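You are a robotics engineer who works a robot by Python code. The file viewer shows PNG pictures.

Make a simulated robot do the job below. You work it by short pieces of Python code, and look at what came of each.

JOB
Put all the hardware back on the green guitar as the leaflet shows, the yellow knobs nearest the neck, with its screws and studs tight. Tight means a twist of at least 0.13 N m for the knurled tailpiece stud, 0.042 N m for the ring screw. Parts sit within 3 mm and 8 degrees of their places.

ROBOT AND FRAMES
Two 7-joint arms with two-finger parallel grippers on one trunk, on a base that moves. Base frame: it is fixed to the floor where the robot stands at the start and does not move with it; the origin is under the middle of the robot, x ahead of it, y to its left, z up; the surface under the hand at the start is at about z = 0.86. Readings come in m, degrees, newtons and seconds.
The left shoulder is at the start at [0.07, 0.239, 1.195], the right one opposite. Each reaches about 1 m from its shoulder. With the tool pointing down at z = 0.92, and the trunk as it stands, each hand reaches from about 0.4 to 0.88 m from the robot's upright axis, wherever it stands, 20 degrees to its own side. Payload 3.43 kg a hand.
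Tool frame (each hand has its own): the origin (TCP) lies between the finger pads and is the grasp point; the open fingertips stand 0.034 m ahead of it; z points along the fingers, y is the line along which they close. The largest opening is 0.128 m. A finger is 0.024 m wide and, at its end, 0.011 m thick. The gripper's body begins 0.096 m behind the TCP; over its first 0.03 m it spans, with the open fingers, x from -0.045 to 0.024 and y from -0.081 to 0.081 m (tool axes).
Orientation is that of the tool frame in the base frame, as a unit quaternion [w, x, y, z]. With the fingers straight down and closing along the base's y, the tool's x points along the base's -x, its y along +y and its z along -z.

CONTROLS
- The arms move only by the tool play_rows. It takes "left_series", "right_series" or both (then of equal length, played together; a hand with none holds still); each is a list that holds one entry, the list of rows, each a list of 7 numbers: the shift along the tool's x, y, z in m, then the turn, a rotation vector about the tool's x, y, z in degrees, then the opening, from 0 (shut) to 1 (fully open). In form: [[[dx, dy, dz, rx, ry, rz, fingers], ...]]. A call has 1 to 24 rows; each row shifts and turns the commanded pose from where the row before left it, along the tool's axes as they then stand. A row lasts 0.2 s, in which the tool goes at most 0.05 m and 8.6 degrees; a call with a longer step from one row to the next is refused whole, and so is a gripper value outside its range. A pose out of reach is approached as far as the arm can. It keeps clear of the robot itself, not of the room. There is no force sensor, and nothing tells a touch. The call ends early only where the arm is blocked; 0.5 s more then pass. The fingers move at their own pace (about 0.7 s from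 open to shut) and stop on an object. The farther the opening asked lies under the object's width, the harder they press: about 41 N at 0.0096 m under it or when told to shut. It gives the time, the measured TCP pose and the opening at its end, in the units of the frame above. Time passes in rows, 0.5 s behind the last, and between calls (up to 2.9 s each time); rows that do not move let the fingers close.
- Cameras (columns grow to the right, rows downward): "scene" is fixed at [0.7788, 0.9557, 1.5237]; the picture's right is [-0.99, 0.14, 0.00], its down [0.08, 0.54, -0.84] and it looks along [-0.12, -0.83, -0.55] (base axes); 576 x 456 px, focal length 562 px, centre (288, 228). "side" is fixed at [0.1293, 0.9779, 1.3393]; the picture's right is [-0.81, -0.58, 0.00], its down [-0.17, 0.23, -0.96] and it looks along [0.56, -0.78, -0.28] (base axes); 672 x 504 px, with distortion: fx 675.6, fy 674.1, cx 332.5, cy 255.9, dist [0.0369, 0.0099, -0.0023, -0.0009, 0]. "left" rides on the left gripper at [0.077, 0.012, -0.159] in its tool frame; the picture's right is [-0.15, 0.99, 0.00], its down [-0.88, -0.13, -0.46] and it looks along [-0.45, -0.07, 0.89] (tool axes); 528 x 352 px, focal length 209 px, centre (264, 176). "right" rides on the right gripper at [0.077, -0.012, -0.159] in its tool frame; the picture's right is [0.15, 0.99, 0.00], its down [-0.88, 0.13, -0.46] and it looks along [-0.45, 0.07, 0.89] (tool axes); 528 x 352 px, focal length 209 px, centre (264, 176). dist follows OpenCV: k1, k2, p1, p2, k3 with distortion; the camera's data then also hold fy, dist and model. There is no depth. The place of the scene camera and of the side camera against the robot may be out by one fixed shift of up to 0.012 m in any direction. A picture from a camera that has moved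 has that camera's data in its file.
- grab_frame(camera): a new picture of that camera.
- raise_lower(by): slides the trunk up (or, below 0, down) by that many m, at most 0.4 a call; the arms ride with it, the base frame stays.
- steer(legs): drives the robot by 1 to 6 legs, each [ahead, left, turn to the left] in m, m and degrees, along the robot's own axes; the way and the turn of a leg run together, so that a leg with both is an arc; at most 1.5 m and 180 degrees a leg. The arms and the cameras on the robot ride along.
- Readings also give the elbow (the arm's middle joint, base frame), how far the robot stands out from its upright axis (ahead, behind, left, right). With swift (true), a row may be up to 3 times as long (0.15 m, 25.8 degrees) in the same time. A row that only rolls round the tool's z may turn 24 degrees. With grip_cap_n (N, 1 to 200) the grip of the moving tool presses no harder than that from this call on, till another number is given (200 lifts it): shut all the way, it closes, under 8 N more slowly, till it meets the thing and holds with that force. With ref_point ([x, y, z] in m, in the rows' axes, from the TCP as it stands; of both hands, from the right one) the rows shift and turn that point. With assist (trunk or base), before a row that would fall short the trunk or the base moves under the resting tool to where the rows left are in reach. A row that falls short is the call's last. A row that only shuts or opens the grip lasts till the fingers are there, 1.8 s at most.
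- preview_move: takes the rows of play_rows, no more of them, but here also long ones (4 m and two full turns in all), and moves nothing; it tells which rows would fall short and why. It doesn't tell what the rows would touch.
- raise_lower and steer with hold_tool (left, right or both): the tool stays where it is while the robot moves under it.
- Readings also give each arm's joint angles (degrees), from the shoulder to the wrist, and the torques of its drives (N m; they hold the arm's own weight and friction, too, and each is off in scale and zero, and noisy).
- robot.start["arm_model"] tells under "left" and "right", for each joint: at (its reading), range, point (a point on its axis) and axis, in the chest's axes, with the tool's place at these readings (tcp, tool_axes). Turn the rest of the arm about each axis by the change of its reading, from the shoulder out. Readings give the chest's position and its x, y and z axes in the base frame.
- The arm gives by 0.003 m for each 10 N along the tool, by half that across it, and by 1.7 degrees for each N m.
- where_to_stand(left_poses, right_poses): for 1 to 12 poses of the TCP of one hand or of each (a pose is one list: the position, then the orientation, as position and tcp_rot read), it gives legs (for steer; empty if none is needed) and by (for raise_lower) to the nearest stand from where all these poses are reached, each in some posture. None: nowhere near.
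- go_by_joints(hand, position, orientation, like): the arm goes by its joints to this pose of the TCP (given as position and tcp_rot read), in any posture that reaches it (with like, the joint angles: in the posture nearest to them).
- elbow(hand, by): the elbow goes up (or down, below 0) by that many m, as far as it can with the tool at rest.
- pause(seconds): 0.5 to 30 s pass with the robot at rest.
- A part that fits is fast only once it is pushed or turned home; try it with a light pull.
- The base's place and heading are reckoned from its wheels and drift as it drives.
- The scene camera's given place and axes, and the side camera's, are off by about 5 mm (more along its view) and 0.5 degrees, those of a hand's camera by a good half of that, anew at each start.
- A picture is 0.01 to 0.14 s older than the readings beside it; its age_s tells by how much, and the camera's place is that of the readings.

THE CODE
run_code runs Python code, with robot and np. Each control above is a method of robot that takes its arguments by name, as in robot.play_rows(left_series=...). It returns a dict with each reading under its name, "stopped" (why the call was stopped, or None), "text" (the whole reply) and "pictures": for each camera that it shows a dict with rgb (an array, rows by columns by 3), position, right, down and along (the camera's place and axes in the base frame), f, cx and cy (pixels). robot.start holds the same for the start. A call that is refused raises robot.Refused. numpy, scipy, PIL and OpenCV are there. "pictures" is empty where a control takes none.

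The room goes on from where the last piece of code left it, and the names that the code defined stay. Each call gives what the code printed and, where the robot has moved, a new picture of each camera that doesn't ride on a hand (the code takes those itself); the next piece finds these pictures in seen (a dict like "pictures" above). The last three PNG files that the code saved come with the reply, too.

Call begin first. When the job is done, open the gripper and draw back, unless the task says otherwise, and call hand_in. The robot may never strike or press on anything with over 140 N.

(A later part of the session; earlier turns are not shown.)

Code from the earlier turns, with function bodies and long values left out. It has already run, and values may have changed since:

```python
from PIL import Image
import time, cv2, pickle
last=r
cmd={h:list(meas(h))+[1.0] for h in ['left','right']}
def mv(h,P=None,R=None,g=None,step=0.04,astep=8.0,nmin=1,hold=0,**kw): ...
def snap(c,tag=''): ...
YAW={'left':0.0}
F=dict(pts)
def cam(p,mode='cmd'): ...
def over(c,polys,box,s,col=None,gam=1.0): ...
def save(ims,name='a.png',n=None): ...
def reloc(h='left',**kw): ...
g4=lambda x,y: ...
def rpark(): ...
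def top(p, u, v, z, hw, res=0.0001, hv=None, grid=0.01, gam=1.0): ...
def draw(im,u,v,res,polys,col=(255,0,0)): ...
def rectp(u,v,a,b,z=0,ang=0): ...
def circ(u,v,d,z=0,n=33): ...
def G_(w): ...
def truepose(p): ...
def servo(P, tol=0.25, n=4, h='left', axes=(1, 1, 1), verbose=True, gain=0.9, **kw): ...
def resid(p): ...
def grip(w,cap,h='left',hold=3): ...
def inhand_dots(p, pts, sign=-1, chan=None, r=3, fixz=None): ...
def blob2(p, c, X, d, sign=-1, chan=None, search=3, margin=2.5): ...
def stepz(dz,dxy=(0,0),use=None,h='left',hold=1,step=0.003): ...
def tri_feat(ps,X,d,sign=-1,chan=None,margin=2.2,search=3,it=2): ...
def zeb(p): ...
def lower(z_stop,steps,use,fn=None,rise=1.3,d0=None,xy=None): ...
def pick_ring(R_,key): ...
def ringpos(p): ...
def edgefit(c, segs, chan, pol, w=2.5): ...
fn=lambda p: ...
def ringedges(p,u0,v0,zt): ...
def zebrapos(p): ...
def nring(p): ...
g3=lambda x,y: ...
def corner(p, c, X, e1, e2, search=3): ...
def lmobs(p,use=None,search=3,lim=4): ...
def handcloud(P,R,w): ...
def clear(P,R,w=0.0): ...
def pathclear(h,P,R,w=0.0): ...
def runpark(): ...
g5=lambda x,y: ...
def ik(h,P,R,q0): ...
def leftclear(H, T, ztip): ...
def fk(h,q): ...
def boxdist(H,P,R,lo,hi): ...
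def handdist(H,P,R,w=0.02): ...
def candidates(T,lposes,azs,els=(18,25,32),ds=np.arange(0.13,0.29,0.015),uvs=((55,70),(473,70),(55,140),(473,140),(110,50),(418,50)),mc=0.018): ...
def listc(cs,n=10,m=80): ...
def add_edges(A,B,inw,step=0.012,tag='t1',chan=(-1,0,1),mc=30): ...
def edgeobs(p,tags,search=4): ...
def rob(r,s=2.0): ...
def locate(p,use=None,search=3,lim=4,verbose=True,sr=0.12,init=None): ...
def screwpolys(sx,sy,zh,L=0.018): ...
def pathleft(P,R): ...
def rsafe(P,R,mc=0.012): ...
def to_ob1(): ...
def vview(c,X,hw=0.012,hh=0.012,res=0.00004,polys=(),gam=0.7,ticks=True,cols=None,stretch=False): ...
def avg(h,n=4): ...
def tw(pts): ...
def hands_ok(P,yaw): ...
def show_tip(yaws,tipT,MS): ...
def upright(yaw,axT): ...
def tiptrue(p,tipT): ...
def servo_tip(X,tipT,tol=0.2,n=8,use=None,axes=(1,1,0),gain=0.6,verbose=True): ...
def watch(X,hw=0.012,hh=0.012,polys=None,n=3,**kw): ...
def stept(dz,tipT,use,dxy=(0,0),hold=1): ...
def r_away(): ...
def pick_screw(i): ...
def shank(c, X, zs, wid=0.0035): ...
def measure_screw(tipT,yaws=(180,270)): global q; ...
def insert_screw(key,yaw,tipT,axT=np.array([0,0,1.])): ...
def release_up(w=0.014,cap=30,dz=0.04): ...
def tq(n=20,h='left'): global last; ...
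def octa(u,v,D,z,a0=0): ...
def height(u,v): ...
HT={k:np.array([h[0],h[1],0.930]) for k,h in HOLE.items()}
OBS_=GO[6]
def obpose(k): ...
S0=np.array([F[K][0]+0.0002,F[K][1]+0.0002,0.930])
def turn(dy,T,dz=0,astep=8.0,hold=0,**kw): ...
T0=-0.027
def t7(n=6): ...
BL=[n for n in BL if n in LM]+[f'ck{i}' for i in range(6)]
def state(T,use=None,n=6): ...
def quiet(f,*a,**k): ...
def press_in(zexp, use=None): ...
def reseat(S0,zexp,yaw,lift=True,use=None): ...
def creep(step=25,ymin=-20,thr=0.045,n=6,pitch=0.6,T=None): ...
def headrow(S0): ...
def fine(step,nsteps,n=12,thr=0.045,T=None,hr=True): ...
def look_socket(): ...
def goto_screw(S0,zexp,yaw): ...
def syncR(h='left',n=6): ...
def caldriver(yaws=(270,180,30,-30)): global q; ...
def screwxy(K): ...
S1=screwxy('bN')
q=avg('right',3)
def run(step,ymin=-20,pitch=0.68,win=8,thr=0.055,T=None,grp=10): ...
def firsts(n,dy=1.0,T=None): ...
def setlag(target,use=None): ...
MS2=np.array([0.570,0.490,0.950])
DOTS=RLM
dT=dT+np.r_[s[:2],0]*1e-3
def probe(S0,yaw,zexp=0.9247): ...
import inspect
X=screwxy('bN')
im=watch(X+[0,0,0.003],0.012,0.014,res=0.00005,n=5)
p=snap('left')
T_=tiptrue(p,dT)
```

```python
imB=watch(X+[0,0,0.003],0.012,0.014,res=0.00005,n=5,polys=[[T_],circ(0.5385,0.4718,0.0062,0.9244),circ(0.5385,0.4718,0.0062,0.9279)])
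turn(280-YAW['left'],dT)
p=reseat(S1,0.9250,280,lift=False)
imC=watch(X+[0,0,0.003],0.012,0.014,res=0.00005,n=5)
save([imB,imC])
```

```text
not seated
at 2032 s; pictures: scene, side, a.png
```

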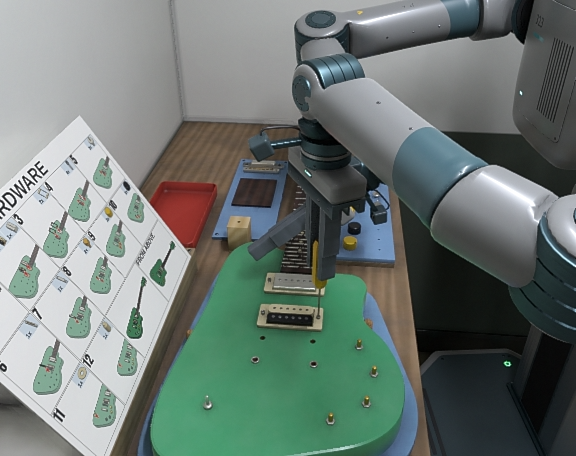

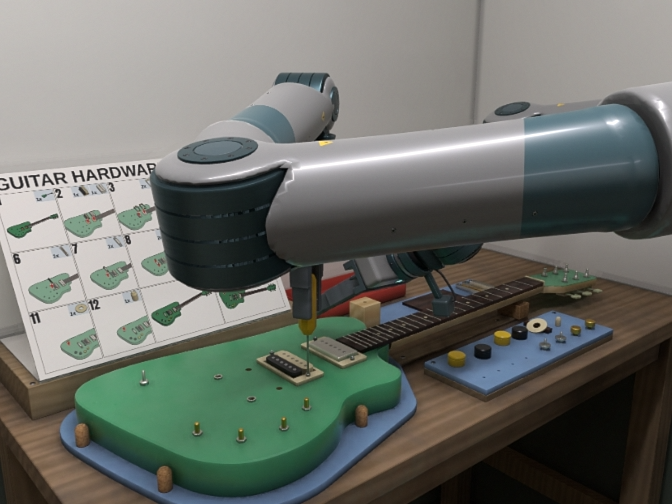

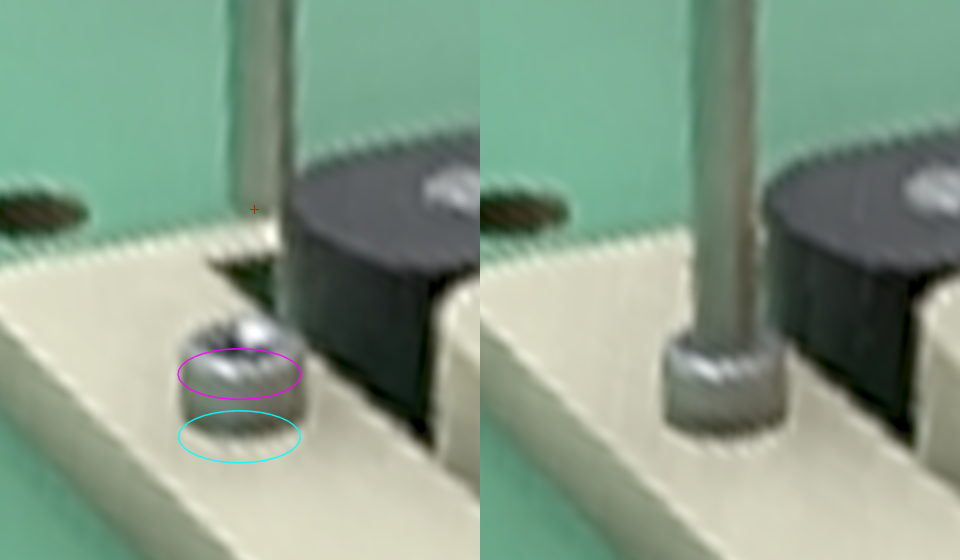

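```python
p=state(dT)
def hv(n=4,K='bN'):
    u,v=F[K][:2]
    return watch(np.array([u,v,0.927]),0.007,0.006,res=0.00005,n=n,polys=[circ(u,v,0.0062,0.9244)[[0,8,16,24]][i:i+1] for i in range(4)],cols=[(255,0,0)])
ims=[hv()]
for k in range(3):
    run(5,ymin=YAW['left']-70,grp=7); p=state(dT); ims.append(hv())
save(ims)
```

```text
yaw 210 tip [0.5385 0.4721 0.9281] lag [ 1.1 -0.3  3.2] rz 0.34 tq 0.009 w 0.0228
groups [0.005 0.005] mean 0.005
yaw 140 tip [0.5389 0.4723 0.9291] lag [ 1.4 -0.1  4.3] rz 0.27 tq -0.021 w 0.0228
groups [ 0.03  -0.012] mean 0.009
yaw 70 tip [0.5383 0.4732 0.9199] lag [ 0.8  0.8 -4.8] rz 0.15 tq -0.021 w 0.0228
groups [0.013 0.005] mean 0.009
yaw 0 tip [0.5386 0.4716 0.927 ] lag [ 1.1 -0.8  2.5] rz 0.3 tq -0.013 w 0.0228
at 2071 s; pictures: scene, side, a.png
```

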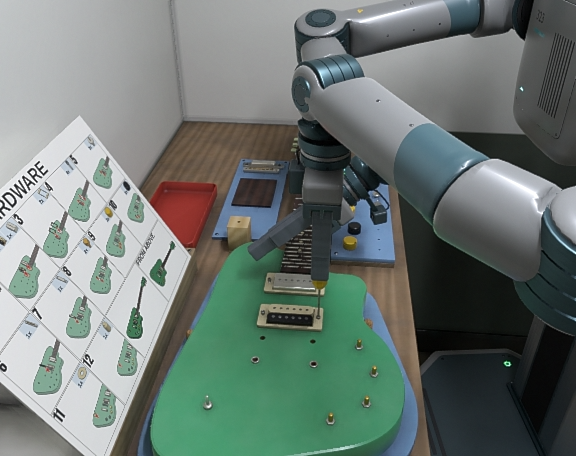

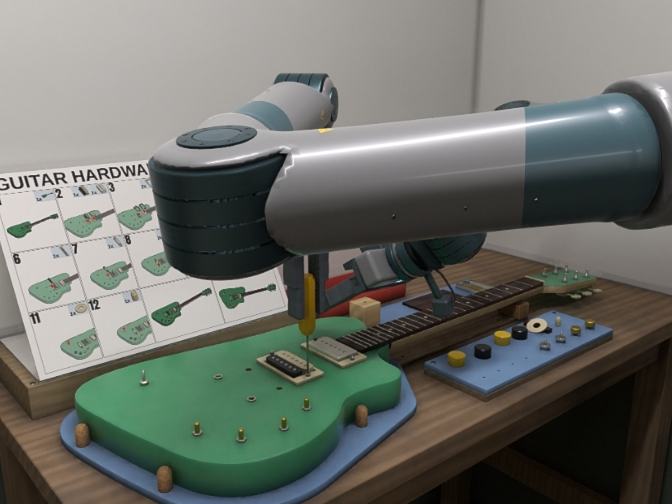

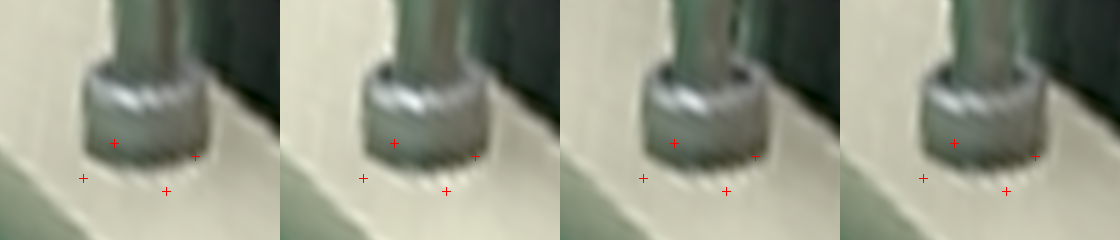

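```python
def hrow(K='bN',n=4):
    u,v=F[K][:2]; q2=avg('right',n); q2['dev']=q['dev']
    im,vw=vview(cam(q2),np.array([u,v,0.927]),0.007,0.006,res=0.00005,gam=1.0)
    g=im.astype(float).mean(2)[:,125:165].mean(1); g=cv2.GaussianBlur(g[:,None],(0,0),2)[:,0]; d=np.gradient(g)
    d2=np.clip(d[140:225],0,None); d2=np.clip(d2-0.5*d2.max(),0,None); r=(d2*np.arange(140,225)).sum()/d2.sum()
    # fixed reference: the ring's outer edge at the lower left
    g2=im.astype(float)[...,0][:,10:30].mean(1); e=-np.gradient(cv2.GaussianBlur(g2[:,None],(0,0),2)[:,0]); e2=np.clip(e[120:215],0,None); e2=np.clip(e2-0.5*e2.max(),0,None); r2=(e2*np.arange(120,215)).sum()/max(e2.sum(),1e-6)
    return r,r2,np.ascontiguousarray((np.clip(im/255.,0,1)**0.7*255).astype(np.uint8))
r,r2,im=hrow(); print('row',r,r2); ims=[im]
p=reseat(S1,0.9268,280)
r,r2,im=hrow(); print('row',r,r2); ims.append(im)
for k in range(4):
    if run(5,ymin=max(-20,YAW['left']-70),grp=7): break
    r,r2,im=hrow(); print('yaw',YAW['left'],'row',round(r,1),round(r2,1)); ims.append(im)
p=state(dT); save(ims,n=3)
```

```text
row 172.93014141054815 168.1981064029667
seated [0.539  0.4719 0.9258] [ 1.  -0.7  1.5] turned 0
row 173.9408082884022 169.1332182403332
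groups [0.029 0.013] mean 0.021
yaw 210 row 173.6 168.6
groups [ 0.025 -0.007] mean 0.009
yaw 140 row 171.6 163.5
groups [-0.008  0.02 ] mean 0.006
yaw 70 row 176.5 169.1
groups [-0.038  0.025] mean -0.007
yaw 0 row 175.5 168.9
yaw 0 tip [0.5385 0.4716 0.9263] lag [ 0.6 -1.   2.5] rz 0.34 tq -0.015 w 0.0228
at 2125 s; pictures: scene, side, a.png
```

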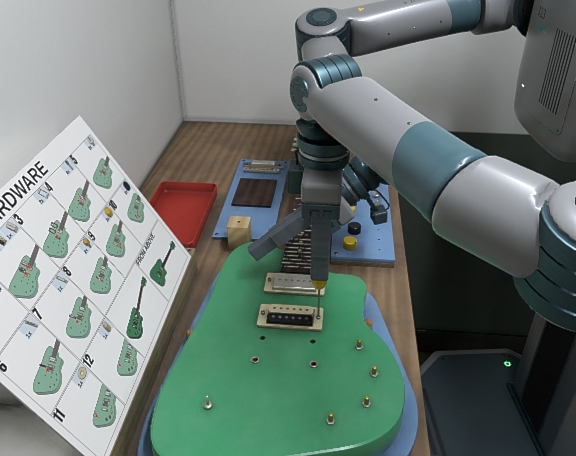

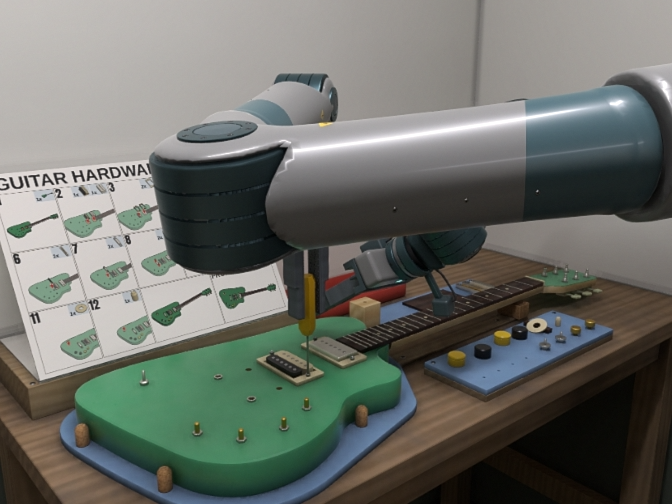

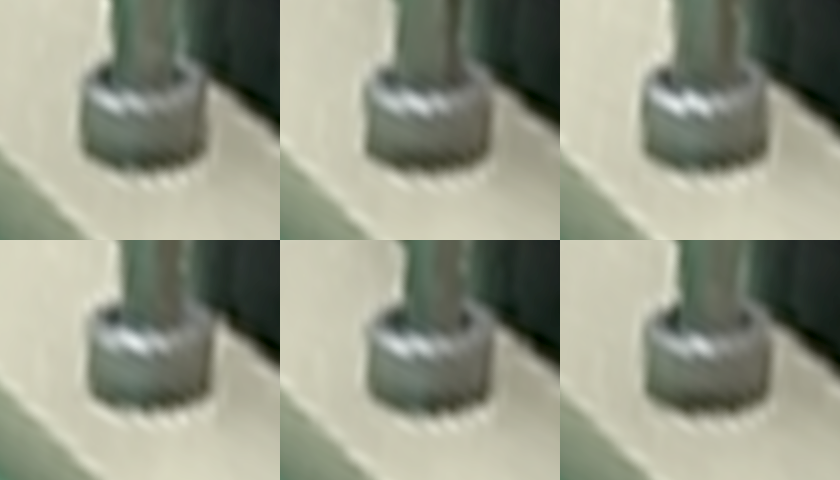

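```python
print(HT,OBS_)
q2=avg('right',6); q2['dev']=q['dev']; print(cam(q2)['position'], q['dev'])
q3=dict(q2); locate(q3,use=DOTS,search=4,lim=6,sr=0.2,init=q['dev']); print(q3['dev'])
Image.fromarray(q2['rgb']).resize((1056,704),Image.BICUBIC).save('b.png')
```

```text
{'nN': array([0.5387, 0.3922, 0.93  ]), 'nF': array([0.6235, 0.3923, 0.93  ]), 'bN': array([0.5388, 0.4721, 0.93  ]), 'bF': array([0.6235, 0.4719, 0.93  ])} (np.float64(1.9056856140675167), 245, 24, (470, 70), 100, np.float64(0.2), array([[-0.3029,  0.1336,  0.9436],
       [ 0.9526,  0.0139,  0.3038],
       [ 0.0274,  0.9909, -0.1315]]))
[0.4631 0.3094 1.0088] [ 0.9973  0.5443 -3.411   0.8148 -0.0981 -0.4212]
dev [ 0.9   0.36 -3.37  0.84 -0.14 -0.43] n 8 0 res 0.07  ['d6']
[ 0.8988  0.3608 -3.3699  0.8388 -0.1354 -0.4311]
at 2125 s; pictures: b.png
```

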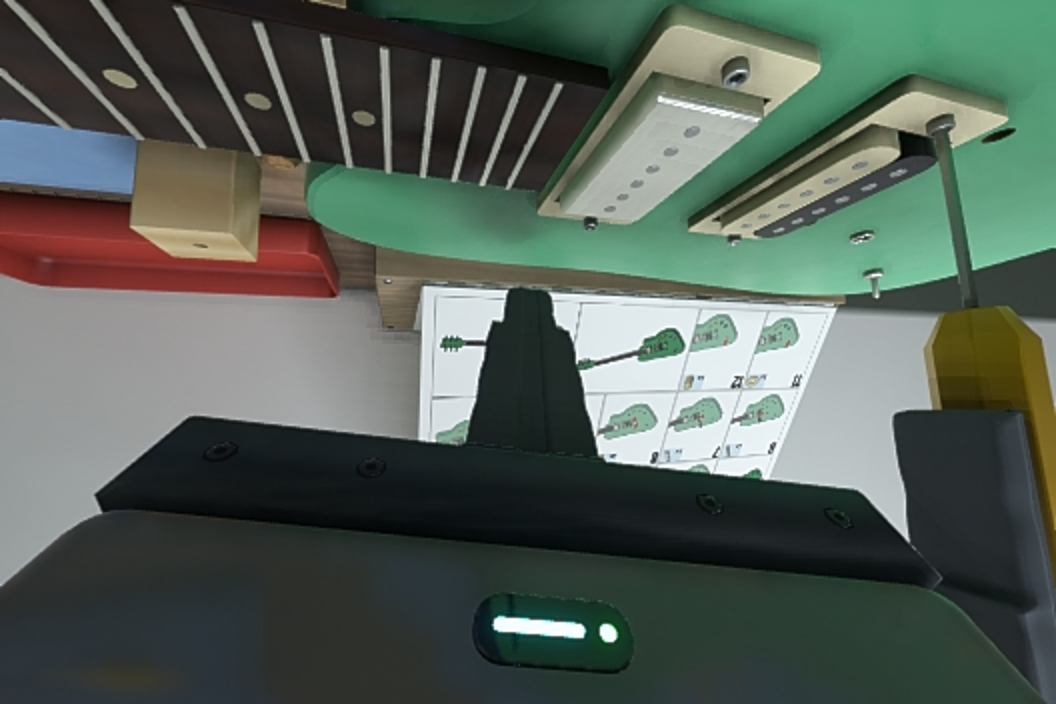

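```python
ims=[]
for K,(u0,v0) in (('bN',(0.5809,0.4718)),('nN',(0.5808,0.3919))):
    u,v=F[K][:2]
    pol=[rectp(u0,v0,0.098,0.048,0.9244),rectp(u0,v0,0.071,0.039,0.9244),circ(u,v,0.006,0.9244),circ(u,v,0.006,0.9279),circ(*F['pN'][:2],0.008,0.9183)]
    ims.append(vview(cam(q2),np.array([u,v,0.925]),0.026,0.018,0.00006,polys=pol)[0])
save(ims,n=1)
```

```text
at 2125 s; pictures: a.png
```

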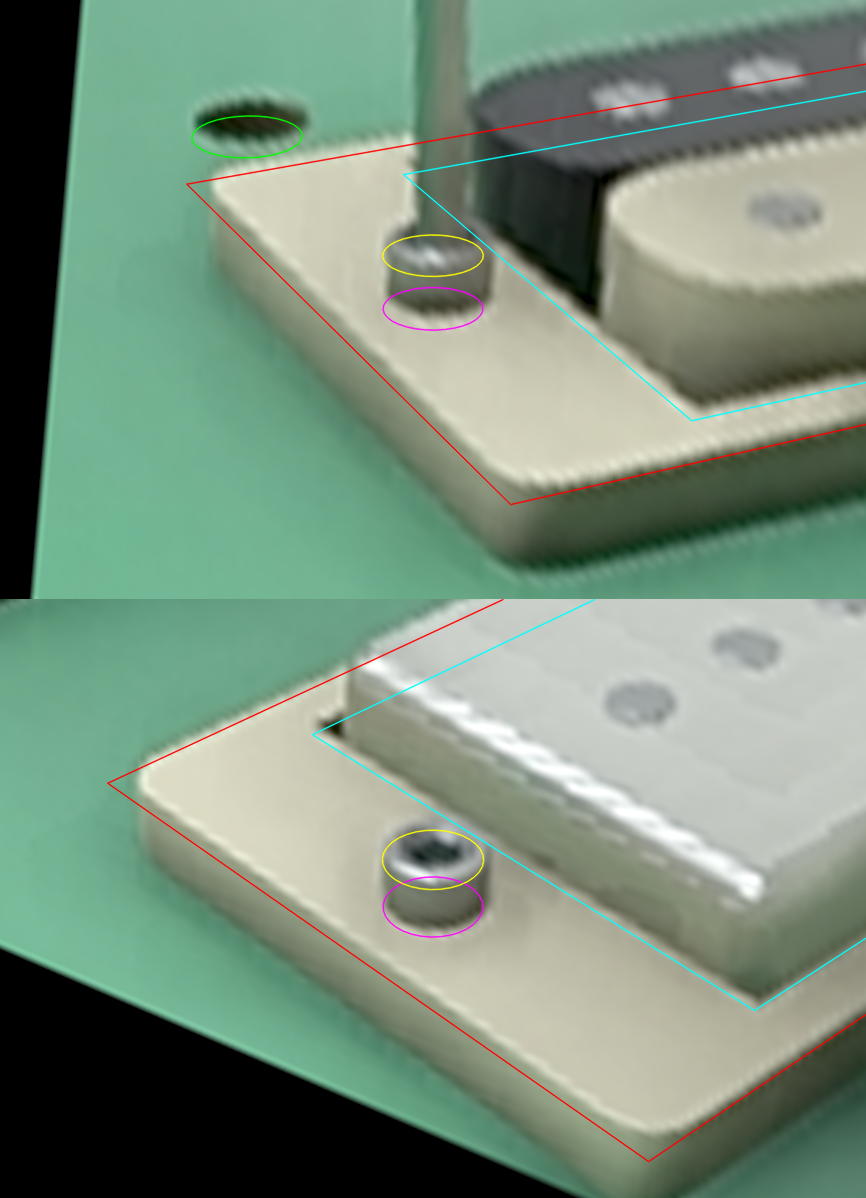

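```python
p=reseat(S1,0.9258,270)
for L in (4,8,11): print(setlag(L).round(1))
p=state(dT,n=2)
v1=firsts(40,dy=2.0)
p=state(dT,n=2); r,r2,im=hrow(); print('row',r,r2); print(v1.round(2))
mv('left',cmd['left'][0]+[0,0,(p['lag'][2]-2)*1e-3],step=0.003,tol=0.02); state.d[2]-=p['lag'][2]-2; p=state(dT,n=2)
save([im,hrow()[2]])
```

```text
seated [0.5386 0.4721 0.9262] [-0.1  0.1  1.3] turned 0
[-0.1  0.1  1.3]
[ 0.1 -0.   3.7]
[ 0.1 -0.   7.9]
yaw 270 tip [0.5388 0.472  0.9261] lag [ 0.1  0.  11.2] rz 0.1 tq 0.002 w 0.0228
yaw 190 mean -0.041 +- 0.01 by10 [-0.042 -0.029 -0.043 -0.051]
yaw 190 tip [0.5388 0.4719 0.9266] lag [ 0.1 -0.  11.7] rz 0.64 tq -0.103 w 0.0228
row 182.45136551474621 166.25372636665824
[-0.05 -0.03 -0.05 -0.04 -0.12 -0.06 -0.09 -0.01  0.04 -0.05 -0.12  0.11  0.04 -0.07 -0.1  -0.02  0.04 -0.14 -0.04 -0.03 -0.11 -0.12 -0.02 -0.02
 -0.01 -0.06 -0.07 -0.06  0.03 -0.03 -0.08  0.04  0.05  0.01 -0.07 -0.14 -0.21  0.   -0.07 -0.08]
yaw 190 tip [0.5388 0.4718 0.9268] lag [ 0.1 -0.1  2.1] rz 0.45 tq 0.057 w 0.0228
at 2168 s; pictures: scene, side, a.png
```

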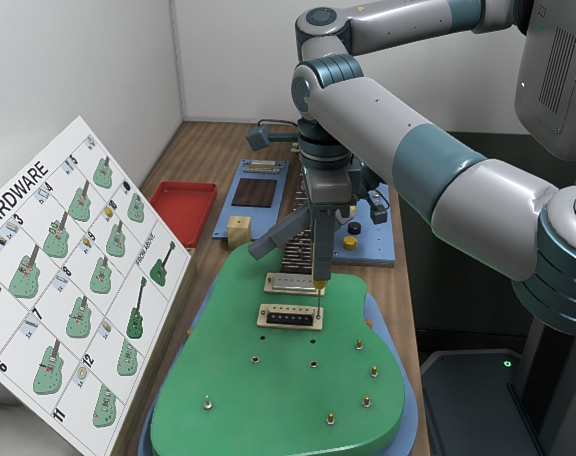

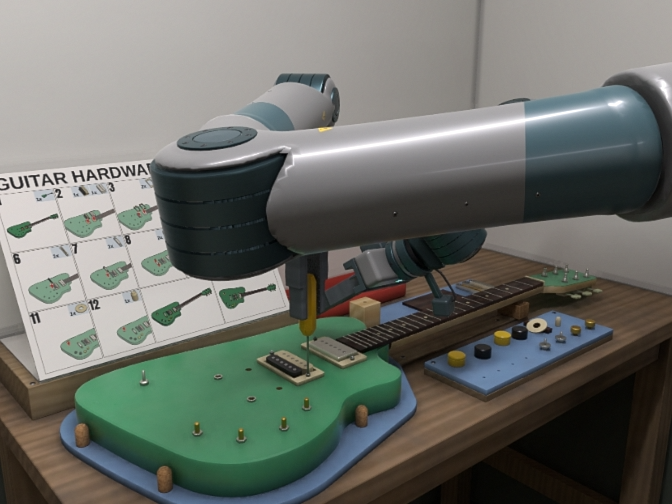

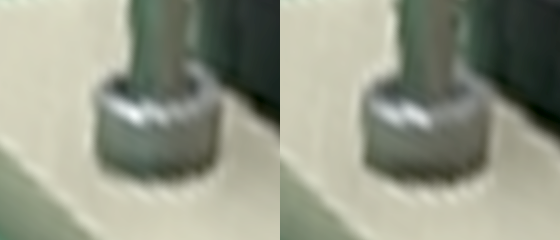

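```python
REF={}
def hz(K='bN',n=4,new=False):
    # head height (mm, down positive) against the ring, by registration to a reference view
    u,v=F[K][:2]; q2=avg('right',n); q2['dev']=q['dev']; res=0.00006
    im,vw=vview(cam(q2),np.array([u,v,0.926]),0.021,0.015,res=res,gam=1.0); g=cv2.GaussianBlur(im.astype(np.float32).mean(2),(0,0),3); H,W=g.shape
    if new or K not in REF: REF[K]=g
    g0=REF[K]; mb=np.ones((H,W),np.uint8); mb[:H//2+90,W//2-85:W//2+85]=0; mb[:15]=0; mb[-15:]=0; mb[:,:15]=0; mb[:,-15:]=0
    M=np.eye(2,3,dtype=np.float32); cc,M=cv2.findTransformECC(g0,g,M,cv2.MOTION_TRANSLATION,(3,50,1e-5),mb,1)
    al=cv2.warpAffine(im,M,(W,H),flags=cv2.INTER_CUBIC|cv2.WARP_INVERSE_MAP); ga=cv2.GaussianBlur(al.astype(np.float32).mean(2),(0,0),2)
    prof=ga[:,W//2-22:W//2+28].mean(1); d=np.gradient(prof); a,b=H//2-10,H//2+90; d2=np.clip(d[a:b],0,None); d2=np.clip(d2-0.5*d2.max(),0,None); r=(d2*np.arange(a,b)).sum()/d2.sum()
    out=np.ascontiguousarray((np.clip(al[H//2-110:H//2+110,W//2-110:W//2+110]/255.,0,1)**0.7*255).astype(np.uint8))
    return round((r-H/2)*res*1000/np.hypot(*vw['along'][:2]),2),M[:,2].round(1),out
ims=[]
for i in range(2): a=hz(); print(a[:2]); ims.append(a[2])
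for L in (6,10): setlag(L)
a=hz(); print('pressed',a[:2]); ims.append(a[2])
for k in range(3):
    v1=firsts(20,dy=3.0); a=hz(); print(a[:2]); ims.append(a[2])
p=state(dT,n=2)
mv('left',cmd['left'][0]+[0,0,(p['lag'][2]-2)*1e-3],step=0.003,tol=0.02); state.d[2]-=p['lag'][2]-2; p=state(dT,n=2)
a=hz(); print('eased',a[:2]); ims.append(a[2]); save(ims,n=4)
```

```text
(np.float64(2.61), array([0., 0.], dtype=float32))
(np.float64(2.6), array([-0.,  0.], dtype=float32))
pressed (np.float64(2.6), array([ 9.5, -3.5], dtype=float32))
yaw 130 mean -0.064 +- 0.015 by10 [-0.069 -0.059]
(np.float64(2.57), array([ 5.3, -1.8], dtype=float32))
yaw 70 mean -0.042 +- 0.015 by10 [ 0.001 -0.084]
(np.float64(2.58), array([ 6.5, -2.2], dtype=float32))
yaw 10 mean -0.035 +- 0.014 by10 [-0.053 -0.017]
(np.float64(2.57), array([ 8.5, -1.7], dtype=float32))
yaw 10 tip [0.5383 0.4715 0.9266] lag [-0.4 -0.4  9.8] rz 0.52 tq -0.013 w 0.0228
yaw 10 tip [0.5383 0.4715 0.9265] lag [-0.4 -0.4  1.9] rz 0.37 tq 0.032 w 0.0228
eased (np.float64(2.61), array([1.1, 0.2], dtype=float32))
at 2211 s; pictures: scene, side, a.png
```

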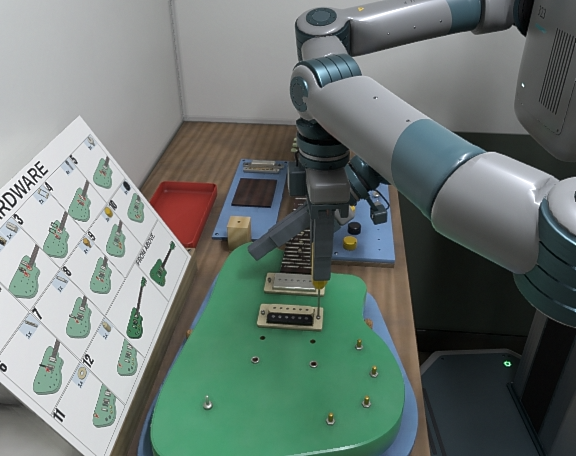

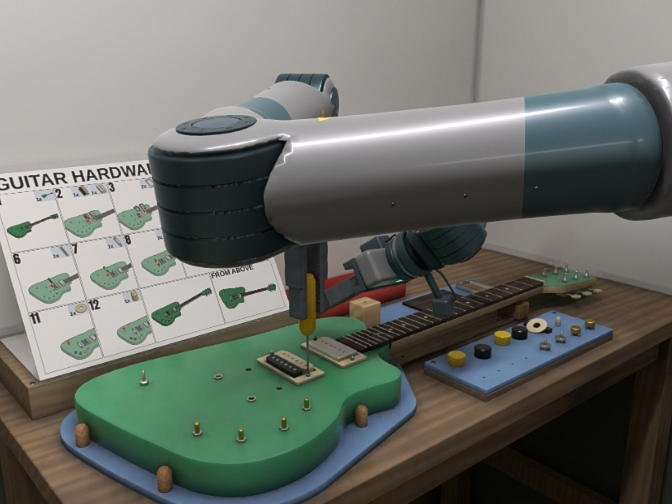

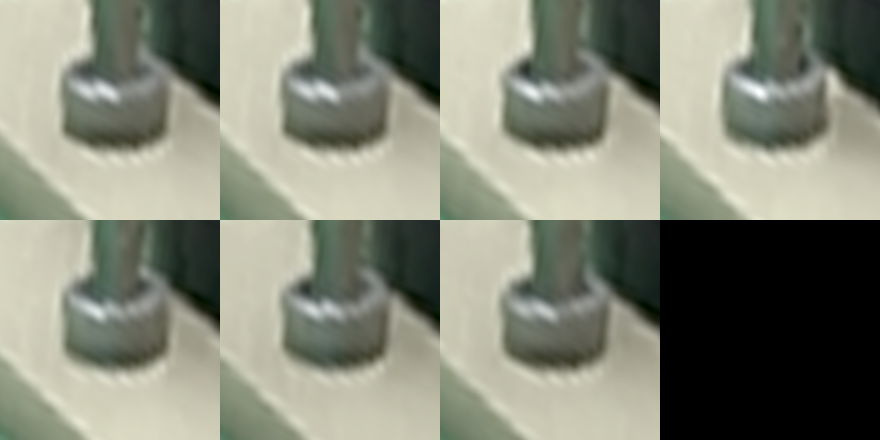

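```python
def ccw(n,dy):
    v=[]
    for i in range(n):
        turn(dy,dT,check=False,tol=0.02); v.append(last['left_joint torques'][6]-T0-0.027)
    v=np.array(v); print('yaw',round(YAW['left']),'mean',v.mean().round(3),'+-',(v.std()/np.sqrt(len(v))).round(3),'by10',v[:len(v)//10*10].reshape(-1,10).mean(1).round(3)); return v
ims=[]
for n,dy in ((30,1.0),(20,3.0),(20,4.5),(20,4.5)):
    v=ccw(n,dy); a=hz(); print(a[:2]); ims.append(a[2])
p=state(dT,n=2); save(ims)
```

```text
yaw 40 mean 0.002 +- 0.009 by10 [-0.01   0.005  0.01 ]
(np.float64(2.56), array([ 2.9, -6.6], dtype=float32))
yaw 100 mean -0.02 +- 0.01 by10 [-0.025 -0.014]
(np.float64(2.54), array([-1.9, -7.7], dtype=float32))
yaw 190 mean -0.031 +- 0.012 by10 [-0.035 -0.027]
(np.float64(2.62), array([-0.6, -8.5], dtype=float32))
yaw 280 mean 0.002 +- 0.009 by10 [ 0.006 -0.001]
(np.float64(2.58), array([-2.2, -8.7], dtype=float32))
yaw 280 tip [0.539  0.4723 0.9239] lag [ 0.3  0.3 -0.7] rz -0.08 tq -0.033 w 0.0228
at 2269 s; pictures: scene, side, a.png
```

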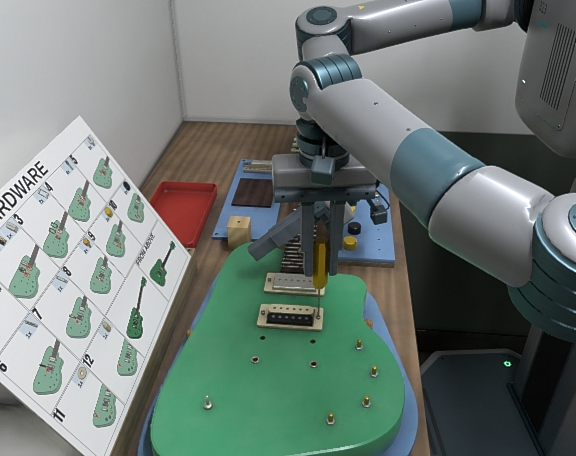

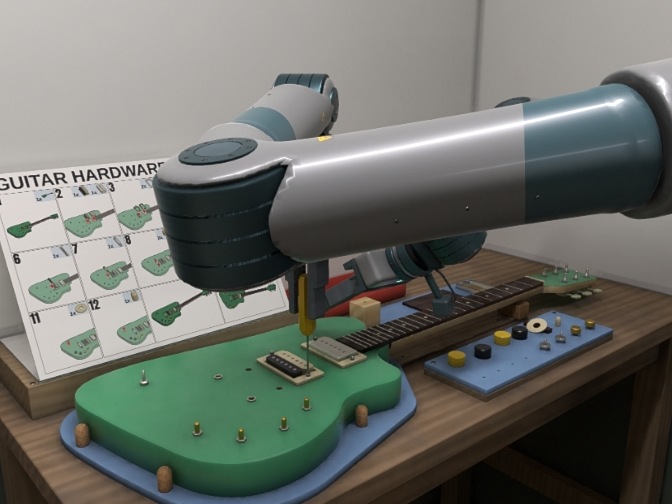

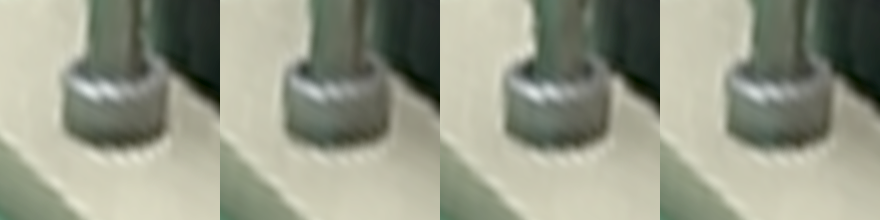

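```python
p=snap('left'); locate(p,use=BL); print(tiptrue(p,dT))
ims=[]
for dz in (2,2,2,4):
    mv('left',cmd['left'][0]+[0,0,dz*1e-3],step=0.002,hold=1); a=hz(); p=snap('left'); locate(p,use=BL,verbose=False); print(a[:2],tiptrue(p,dT),p['dev'].round(2)); ims.append(a[2])
save(ims)
```

```text
dev [ 0.41  0.02 -0.65  0.12  0.05 -0.01] n 10 0 res 0.17  ['pN', 'pF', 'sN']
[0.539  0.4722 0.9239]
(np.float64(2.63), array([ -4.4, -11.9], dtype=float32)) [0.539  0.4722 0.9242] [ 0.56  0.57 -2.39 -0.14  0.14 -0.01]
(np.float64(2.59), array([ -6.2, -10.6], dtype=float32)) [0.539  0.4722 0.9242] [ 0.1   0.16 -4.42  0.05 -0.08 -0.02]
(np.float64(2.58), array([-7.1, -9.6], dtype=float32)) [0.5389 0.4723 0.9247] [ 0.54  0.42 -5.92 -0.05  0.16 -0.06]
(np.float64(2.61), array([ -2.8, -16.5], dtype=float32)) [0.5399 0.4719 0.934 ] [ 0.92  0.02 -0.62 -0.05 -0.1   0.4 ]
at 2272 s; pictures: scene, side, a.png
```

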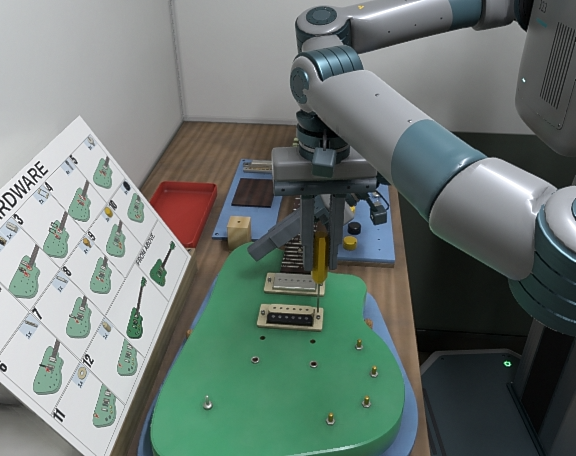

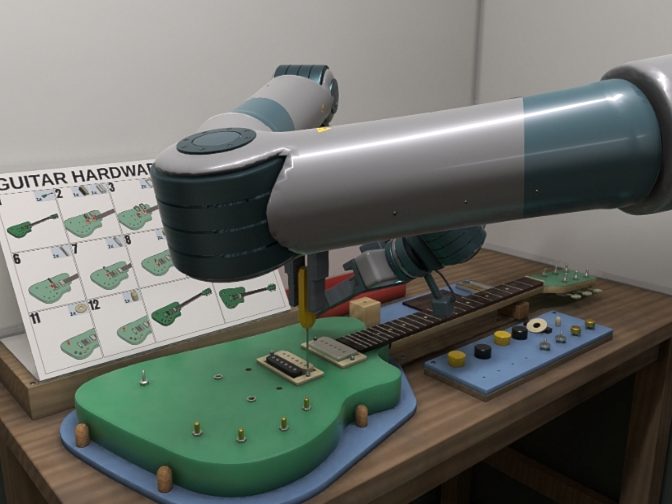

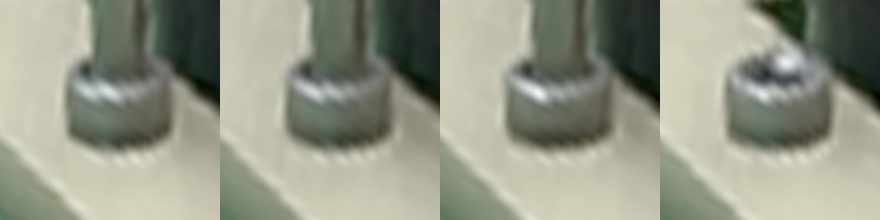

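```python
def touch(xy,z0,n=14,yaw=None):
    X=np.array([xy[0],xy[1],z0]); c=cmd['left'][0]+cmd['left'][1]@dT
    mv('left',np.array([c[0],c[1],max(c[2],0.934)])-cmd['left'][1]@dT,step=0.004)
    if yaw is not None and yaw!=YAW['left']: turn(yaw-YAW['left'],dT)
    mv('left',np.array([xy[0],xy[1],0.934])-cmd['left'][1]@dT,step=0.006,hold=1); reloc(use=BL,verbose=False)
    mv('left',X-cmd['left'][1]@dT,step=0.003,hold=1); quiet(servo_tip,X,dT,use=BL,tol=0.25,verbose=False); zs=[]
    for k in range(n):
        p=quiet(stept,-0.8,dT,BL); zs.append((round(float(p['tip'][2]*1000-900),1),round(float(p['lag'][2]),1)))
        if p['lag'][2]>2.0: break
    print(p['tip'],zs[-7:]); state.d=p['dev'].copy(); return p
p=touch((0.5385,0.4838),0.9275,yaw=270)
p=touch((0.5360,0.4718),0.931,yaw=270)
imq=hz()[2]
p=touch((0.5386,0.4719),0.931,yaw=270)
save([imq,hz()[2]])
```

```text
[0.5385 0.4836 0.9224] [(25.2, 0.1), (24.5, 0.2), (23.4, -0.1), (23.0, 0.3), (22.8, 0.9), (22.6, 1.5), (22.4, 2.1)]
[0.5356 0.4719 0.9266] [(30.1, 0.7), (29.4, 0.8), (27.9, 0.1), (27.8, 0.8), (26.8, 0.6), (26.8, 1.4), (26.6, 2.0)]
[0.5389 0.4722 0.9253] [(27.8, 0.0), (27.4, 0.4), (26.6, 0.4), (26.1, 0.7), (25.6, 1.0), (25.3, 1.5), (25.3, 2.3)]
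at 2299 s; pictures: scene, side, a.png
```

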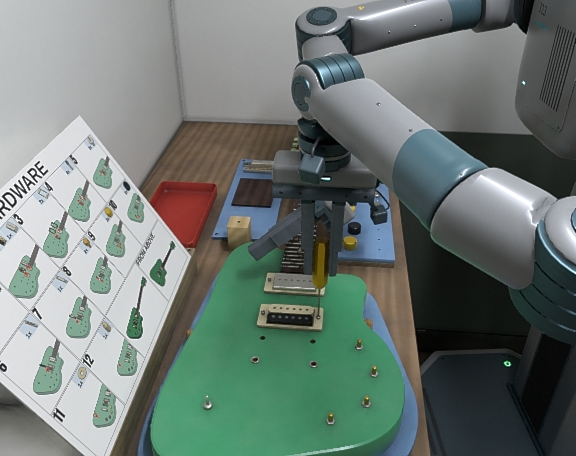

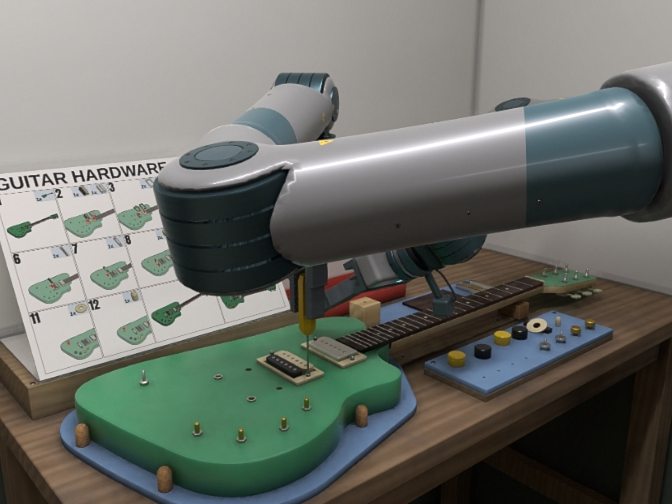

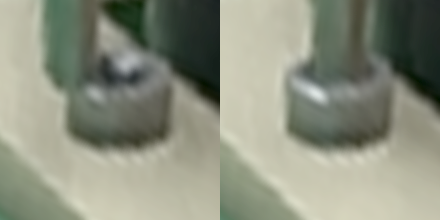

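```python
dT[2]=0.1194
def scan(n,dy,nt=5,dz=0,show=True):
    o=[]
    for i in range(n):
        turn(dy,dT,dz=dz,check=False,tol=0.02); f=last['left_joint torques'][6]-T0
        p=snap('left'); quiet(locate,p,use=BL,verbose=False,init=state.d)
        if p['ok']: state.d=p['dev'].copy()
        t=tiptrue(p,dT); lag=(t-cmd['left'][0]-cmd['left'][1]@dT)*1000
        tor=np.mean(list(tq(nt)[:,6]-T0)+[f]) if nt else f
        o.append((YAW['left'],t[2]*1000-900,*lag,p['dev'][5],f,tor))
        if show: print('yaw %5.0f z %.1f lag %5.1f %5.1f %5.1f rz %5.2f first %6.3f tq %6.3f'%o[-1], '' if p['ok'] else 'BAD')
        if nt and abs(tor)>0.13: break
    return np.array(o)
o=scan(36,-2.0)
```

```text
yaw   268 z 27.4 lag   0.6   0.6   2.7 rz  0.41 first -0.033 tq -0.005 
yaw   266 z 26.7 lag   0.6   0.6   2.0 rz  0.38 first  0.017 tq  0.007 
yaw   264 z 26.9 lag   0.5   0.6   2.2 rz  0.38 first -0.083 tq -0.015 
yaw   262 z 28.2 lag   0.4   1.1   3.5 rz  0.39 first -0.123 tq -0.040 
yaw   260 z 28.0 lag   0.3   0.3   3.3 rz  0.39 first -0.023 tq  0.007 
yaw   258 z 28.2 lag   0.3   0.3   3.5 rz  0.32 first  0.047 tq  0.020 
yaw   256 z 28.4 lag   0.2   0.3   3.7 rz  0.31 first  0.017 tq  0.000 
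yaw   254 z 28.3 lag   0.2   0.3   3.6 rz  0.36 first  0.037 tq -0.003 
yaw   252 z 28.3 lag   0.2   0.4   3.6 rz  0.38 first -0.093 tq -0.028 
yaw   250 z 28.1 lag   0.3   0.3   3.4 rz  0.37 first -0.013 tq  0.022 
yaw   248 z 28.2 lag   0.3   0.4   3.5 rz  0.45 first -0.003 tq -0.041 
yaw   246 z 28.0 lag   0.3   0.4   3.3 rz  0.34 first -0.043 tq  0.019 
yaw   244 z 28.1 lag   0.3   0.4   3.4 rz  0.24 first  0.017 tq -0.016 
yaw   242 z 28.2 lag   0.3   0.6   3.5 rz  0.46 first -0.023 tq  0.009 
yaw   240 z 28.1 lag   0.2   0.4   3.4 rz  0.36 first -0.073 tq  0.020 
yaw   238 z 28.0 lag   0.3   0.4   3.3 rz  0.38 first -0.123 tq -0.016 
yaw   236 z 28.2 lag   0.3   0.5   3.5 rz  0.43 first  0.037 tq -0.011 
yaw   234 z 28.3 lag   0.2   0.4   3.6 rz  0.36 first -0.043 tq  0.015 
yaw   232 z 28.1 lag   0.3   0.5   3.4 rz  0.42 first -0.163 tq -0.035 
yaw   230 z 28.2 lag   0.3   0.5   3.5 rz  0.37 first -0.003 tq -0.005 
yaw   228 z 28.2 lag   0.3   0.5   3.5 rz  0.51 first -0.143 tq -0.006 
yaw   226 z 28.4 lag   0.3   0.5   3.7 rz  0.34 first -0.043 tq -0.003 
yaw   224 z 28.4 lag   0.3   0.5   3.7 rz  0.23 first -0.123 tq -0.060 
yaw   222 z 28.1 lag   0.3   0.4   3.4 rz  0.33 first  0.007 tq -0.031 
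yaw   220 z 28.2 lag   0.4   0.4   3.5 rz  0.53 first -0.033 tq -0.006 
yaw   218 z 28.3 lag   0.3   0.4   3.6 rz  0.41 first  0.047 tq  0.045 
yaw   216 z 28.3 lag   0.3   0.3   3.6 rz  0.49 first -0.073 tq -0.043 
yaw   214 z 28.2 lag   0.4   0.4   3.5 rz  0.32 first  0.047 tq -0.018 
yaw   212 z 28.2 lag   0.4   0.4   3.5 rz  0.42 first -0.033 tq  0.000 
yaw   210 z 28.2 lag   0.5   0.4   3.5 rz  0.31 first  0.037 tq  0.027 
yaw   208 z 28.4 lag   0.5   0.4   3.7 rz  0.26 first -0.113 tq -0.003 
yaw   206 z 28.4 lag   0.5   0.4   3.7 rz  0.31 first -0.093 tq -0.026 
yaw   204 z 28.6 lag   0.5   0.3   3.9 rz  0.54 first  0.007 tq  0.010 
yaw   202 z 28.4 lag   0.5   0.3   3.7 rz  0.62 first -0.113 tq  0.007 
yaw   200 z 28.4 lag   0.5   0.3   3.7 rz  0.44 first  0.027 tq -0.026 
yaw   198 z 28.5 lag   0.5   0.2   3.8 rz  0.45 first -0.043 tq -0.038
at 2416 s; pictures: scene, side
```

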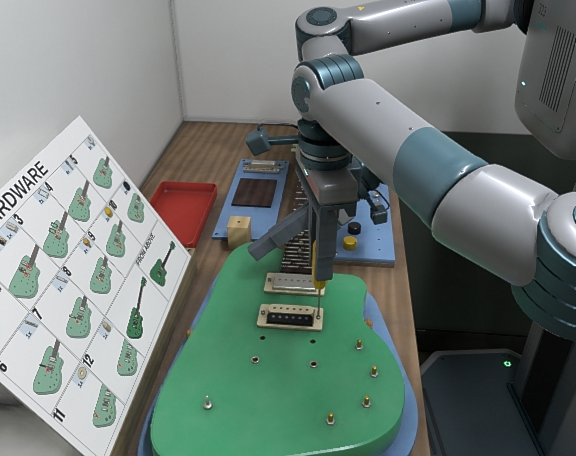

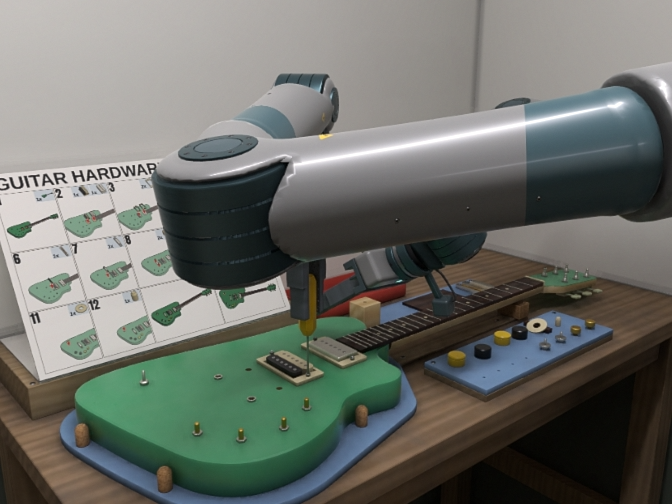

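```python
p=touch((0.5390,0.4722),0.9305,yaw=274)
o=scan(4,1.5,nt=0); o=scan(6,-1.5,nt=0)
```

```text
[0.5389 0.472  0.9261] [(29.2, 0.3), (27.9, -0.2), (27.4, 0.1), (27.1, 0.6), (26.2, 0.5), (26.2, 1.3), (26.1, 2.0)]
yaw   276 z 25.6 lag   1.0  -0.5   1.5 rz  0.12 first  0.067 tq  0.067 
yaw   277 z 25.4 lag   1.0  -0.5   1.3 rz  0.08 first -0.033 tq -0.033 
yaw   278 z 25.3 lag   1.1  -0.4   1.2 rz  0.07 first -0.043 tq -0.043 
yaw   280 z 25.7 lag   1.0  -0.4   1.6 rz  0.02 first -0.013 tq -0.013 
yaw   278 z 25.8 lag   0.9  -0.3   1.7 rz  0.50 first  0.027 tq  0.027 
yaw   277 z 25.5 lag   1.0  -0.4   1.4 rz  0.53 first -0.083 tq -0.083 
yaw   276 z 25.8 lag   0.9  -0.4   1.7 rz  0.38 first -0.033 tq -0.033 
yaw   274 z 25.9 lag   0.9  -0.4   1.8 rz  0.35 first  0.027 tq  0.027 
yaw   272 z 25.8 lag   0.9  -0.4   1.7 rz  0.36 first -0.113 tq -0.113 
yaw   271 z 25.9 lag   0.8  -0.4   1.8 rz  0.41 first -0.033 tq -0.033
at 2435 s; pictures: scene, side
```

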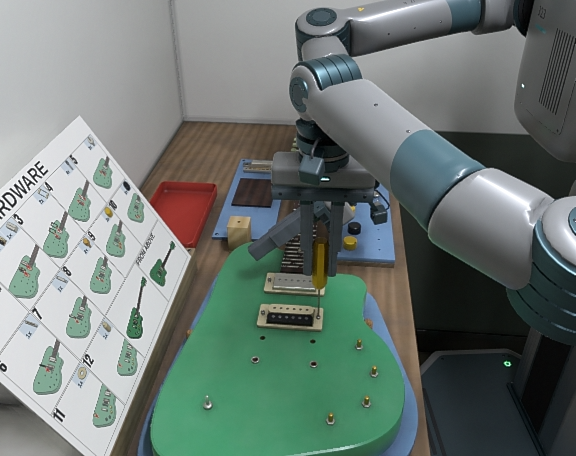

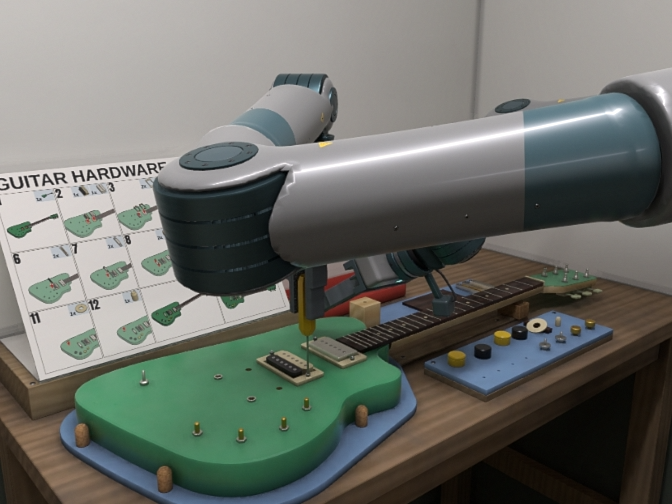

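```python
for L in (5,9): setlag(L)
def scan2(n,dy=-1.0,nt=2,lim=0.16,zup=None):
    o=[]; z0=None
    for i in range(n):
        turn(dy,dT,check=False,tol=0.02); f=last['left_joint torques'][6]-T0
        p=snap('left'); quiet(locate,p,use=BL,verbose=False,init=state.d)
        if p['ok']: state.d=p['dev'].copy()
        t=tiptrue(p,dT); lag=(t-cmd['left'][0]-cmd['left'][1]@dT)*1000
        tor=np.mean(list(tq(nt)[:,6]-T0)+[f]) if nt else f
        o.append((YAW['left'],t[2]*1000-900,*lag,p['dev'][5],f,tor))
        print('yaw %5.1f z %.1f lag %5.1f %5.1f %5.1f rz %5.2f first %6.3f tq %6.3f'%o[-1], '' if p['ok'] else 'BAD')
        if abs(tor)>lim: print('twist limit'); break
        if zup and len(o)>=2 and min(o[-1][1],o[-2][1])>zup: print('key out'); break
    return np.array(o)
o=scan2(30,zup=27.7)
```

```text
yaw 270.0 z 25.8 lag   0.9  -0.4   8.8 rz  0.44 first -0.153 tq -0.050 
yaw 269.0 z 26.1 lag   0.8  -0.4   9.1 rz  0.48 first -0.103 tq -0.060 
yaw 268.0 z 25.7 lag   0.8  -0.4   8.7 rz  0.54 first -0.093 tq -0.050 
yaw 267.0 z 25.7 lag   0.8  -0.4   8.7 rz  0.57 first -0.083 tq -0.066 
yaw 266.0 z 25.9 lag   0.8  -0.5   9.0 rz  0.70 first -0.143 tq -0.046 
yaw 265.0 z 25.9 lag   0.8  -0.4   8.9 rz  0.50 first -0.063 tq -0.020 
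yaw 264.0 z 26.2 lag   0.7  -0.4   9.2 rz  0.52 first -0.003 tq -0.040 
yaw 263.0 z 26.3 lag   0.7  -0.3   9.4 rz  0.63 first -0.063 tq -0.033 
yaw 262.0 z 26.8 lag   0.6  -0.2   9.8 rz  0.40 first -0.153 tq -0.096 
yaw 261.0 z 26.4 lag   0.7  -0.4   9.5 rz  0.62 first -0.093 tq -0.070 
yaw 260.0 z 28.0 lag   0.4  -0.5  11.0 rz  0.66 first -0.013 tq -0.056 
yaw 259.0 z 27.6 lag   0.5  -0.5  10.7 rz  0.41 first -0.103 tq -0.066 
yaw 258.0 z 28.2 lag   0.4  -0.5  11.2 rz  0.41 first -0.153 tq -0.080 
yaw 257.0 z 28.1 lag   0.3  -0.5  11.1 rz  0.49 first -0.083 tq -0.096 
key out
at 2460 s; pictures: scene, side
```

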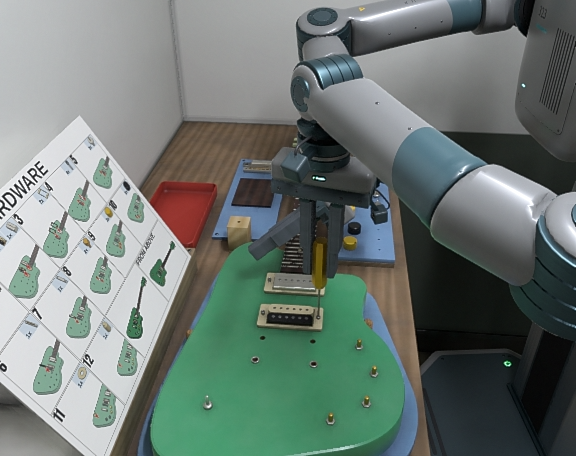

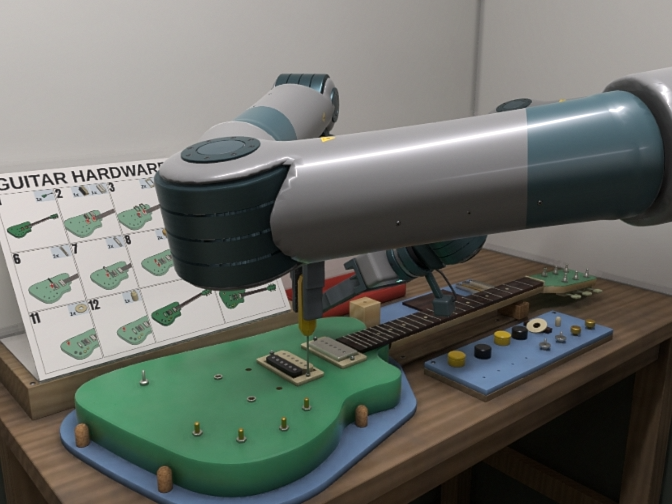

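```python
mv('left',cmd['left'][0]+[0,0,0.009],step=0.003,tol=0.02); mv('left',cmd['left'][0]+[0,0,0.010],step=0.004,hold=1)
a=hz(); print(a[:2]); p=reloc(use=BL); print(tiptrue(p,dT))
save([a[2]])
```

```text
(np.float64(2.61), array([  1.8, -15.4], dtype=float32))
dev [ 0.28  0.74  0.09 -0.13  0.    0.27] n 13 0 res 0.38  ['pN', 'zk2', 'zk3', 'zk4', 'zk5']
[0.5384 0.4729 0.9361]
at 2463 s; pictures: scene, side, a.png
```

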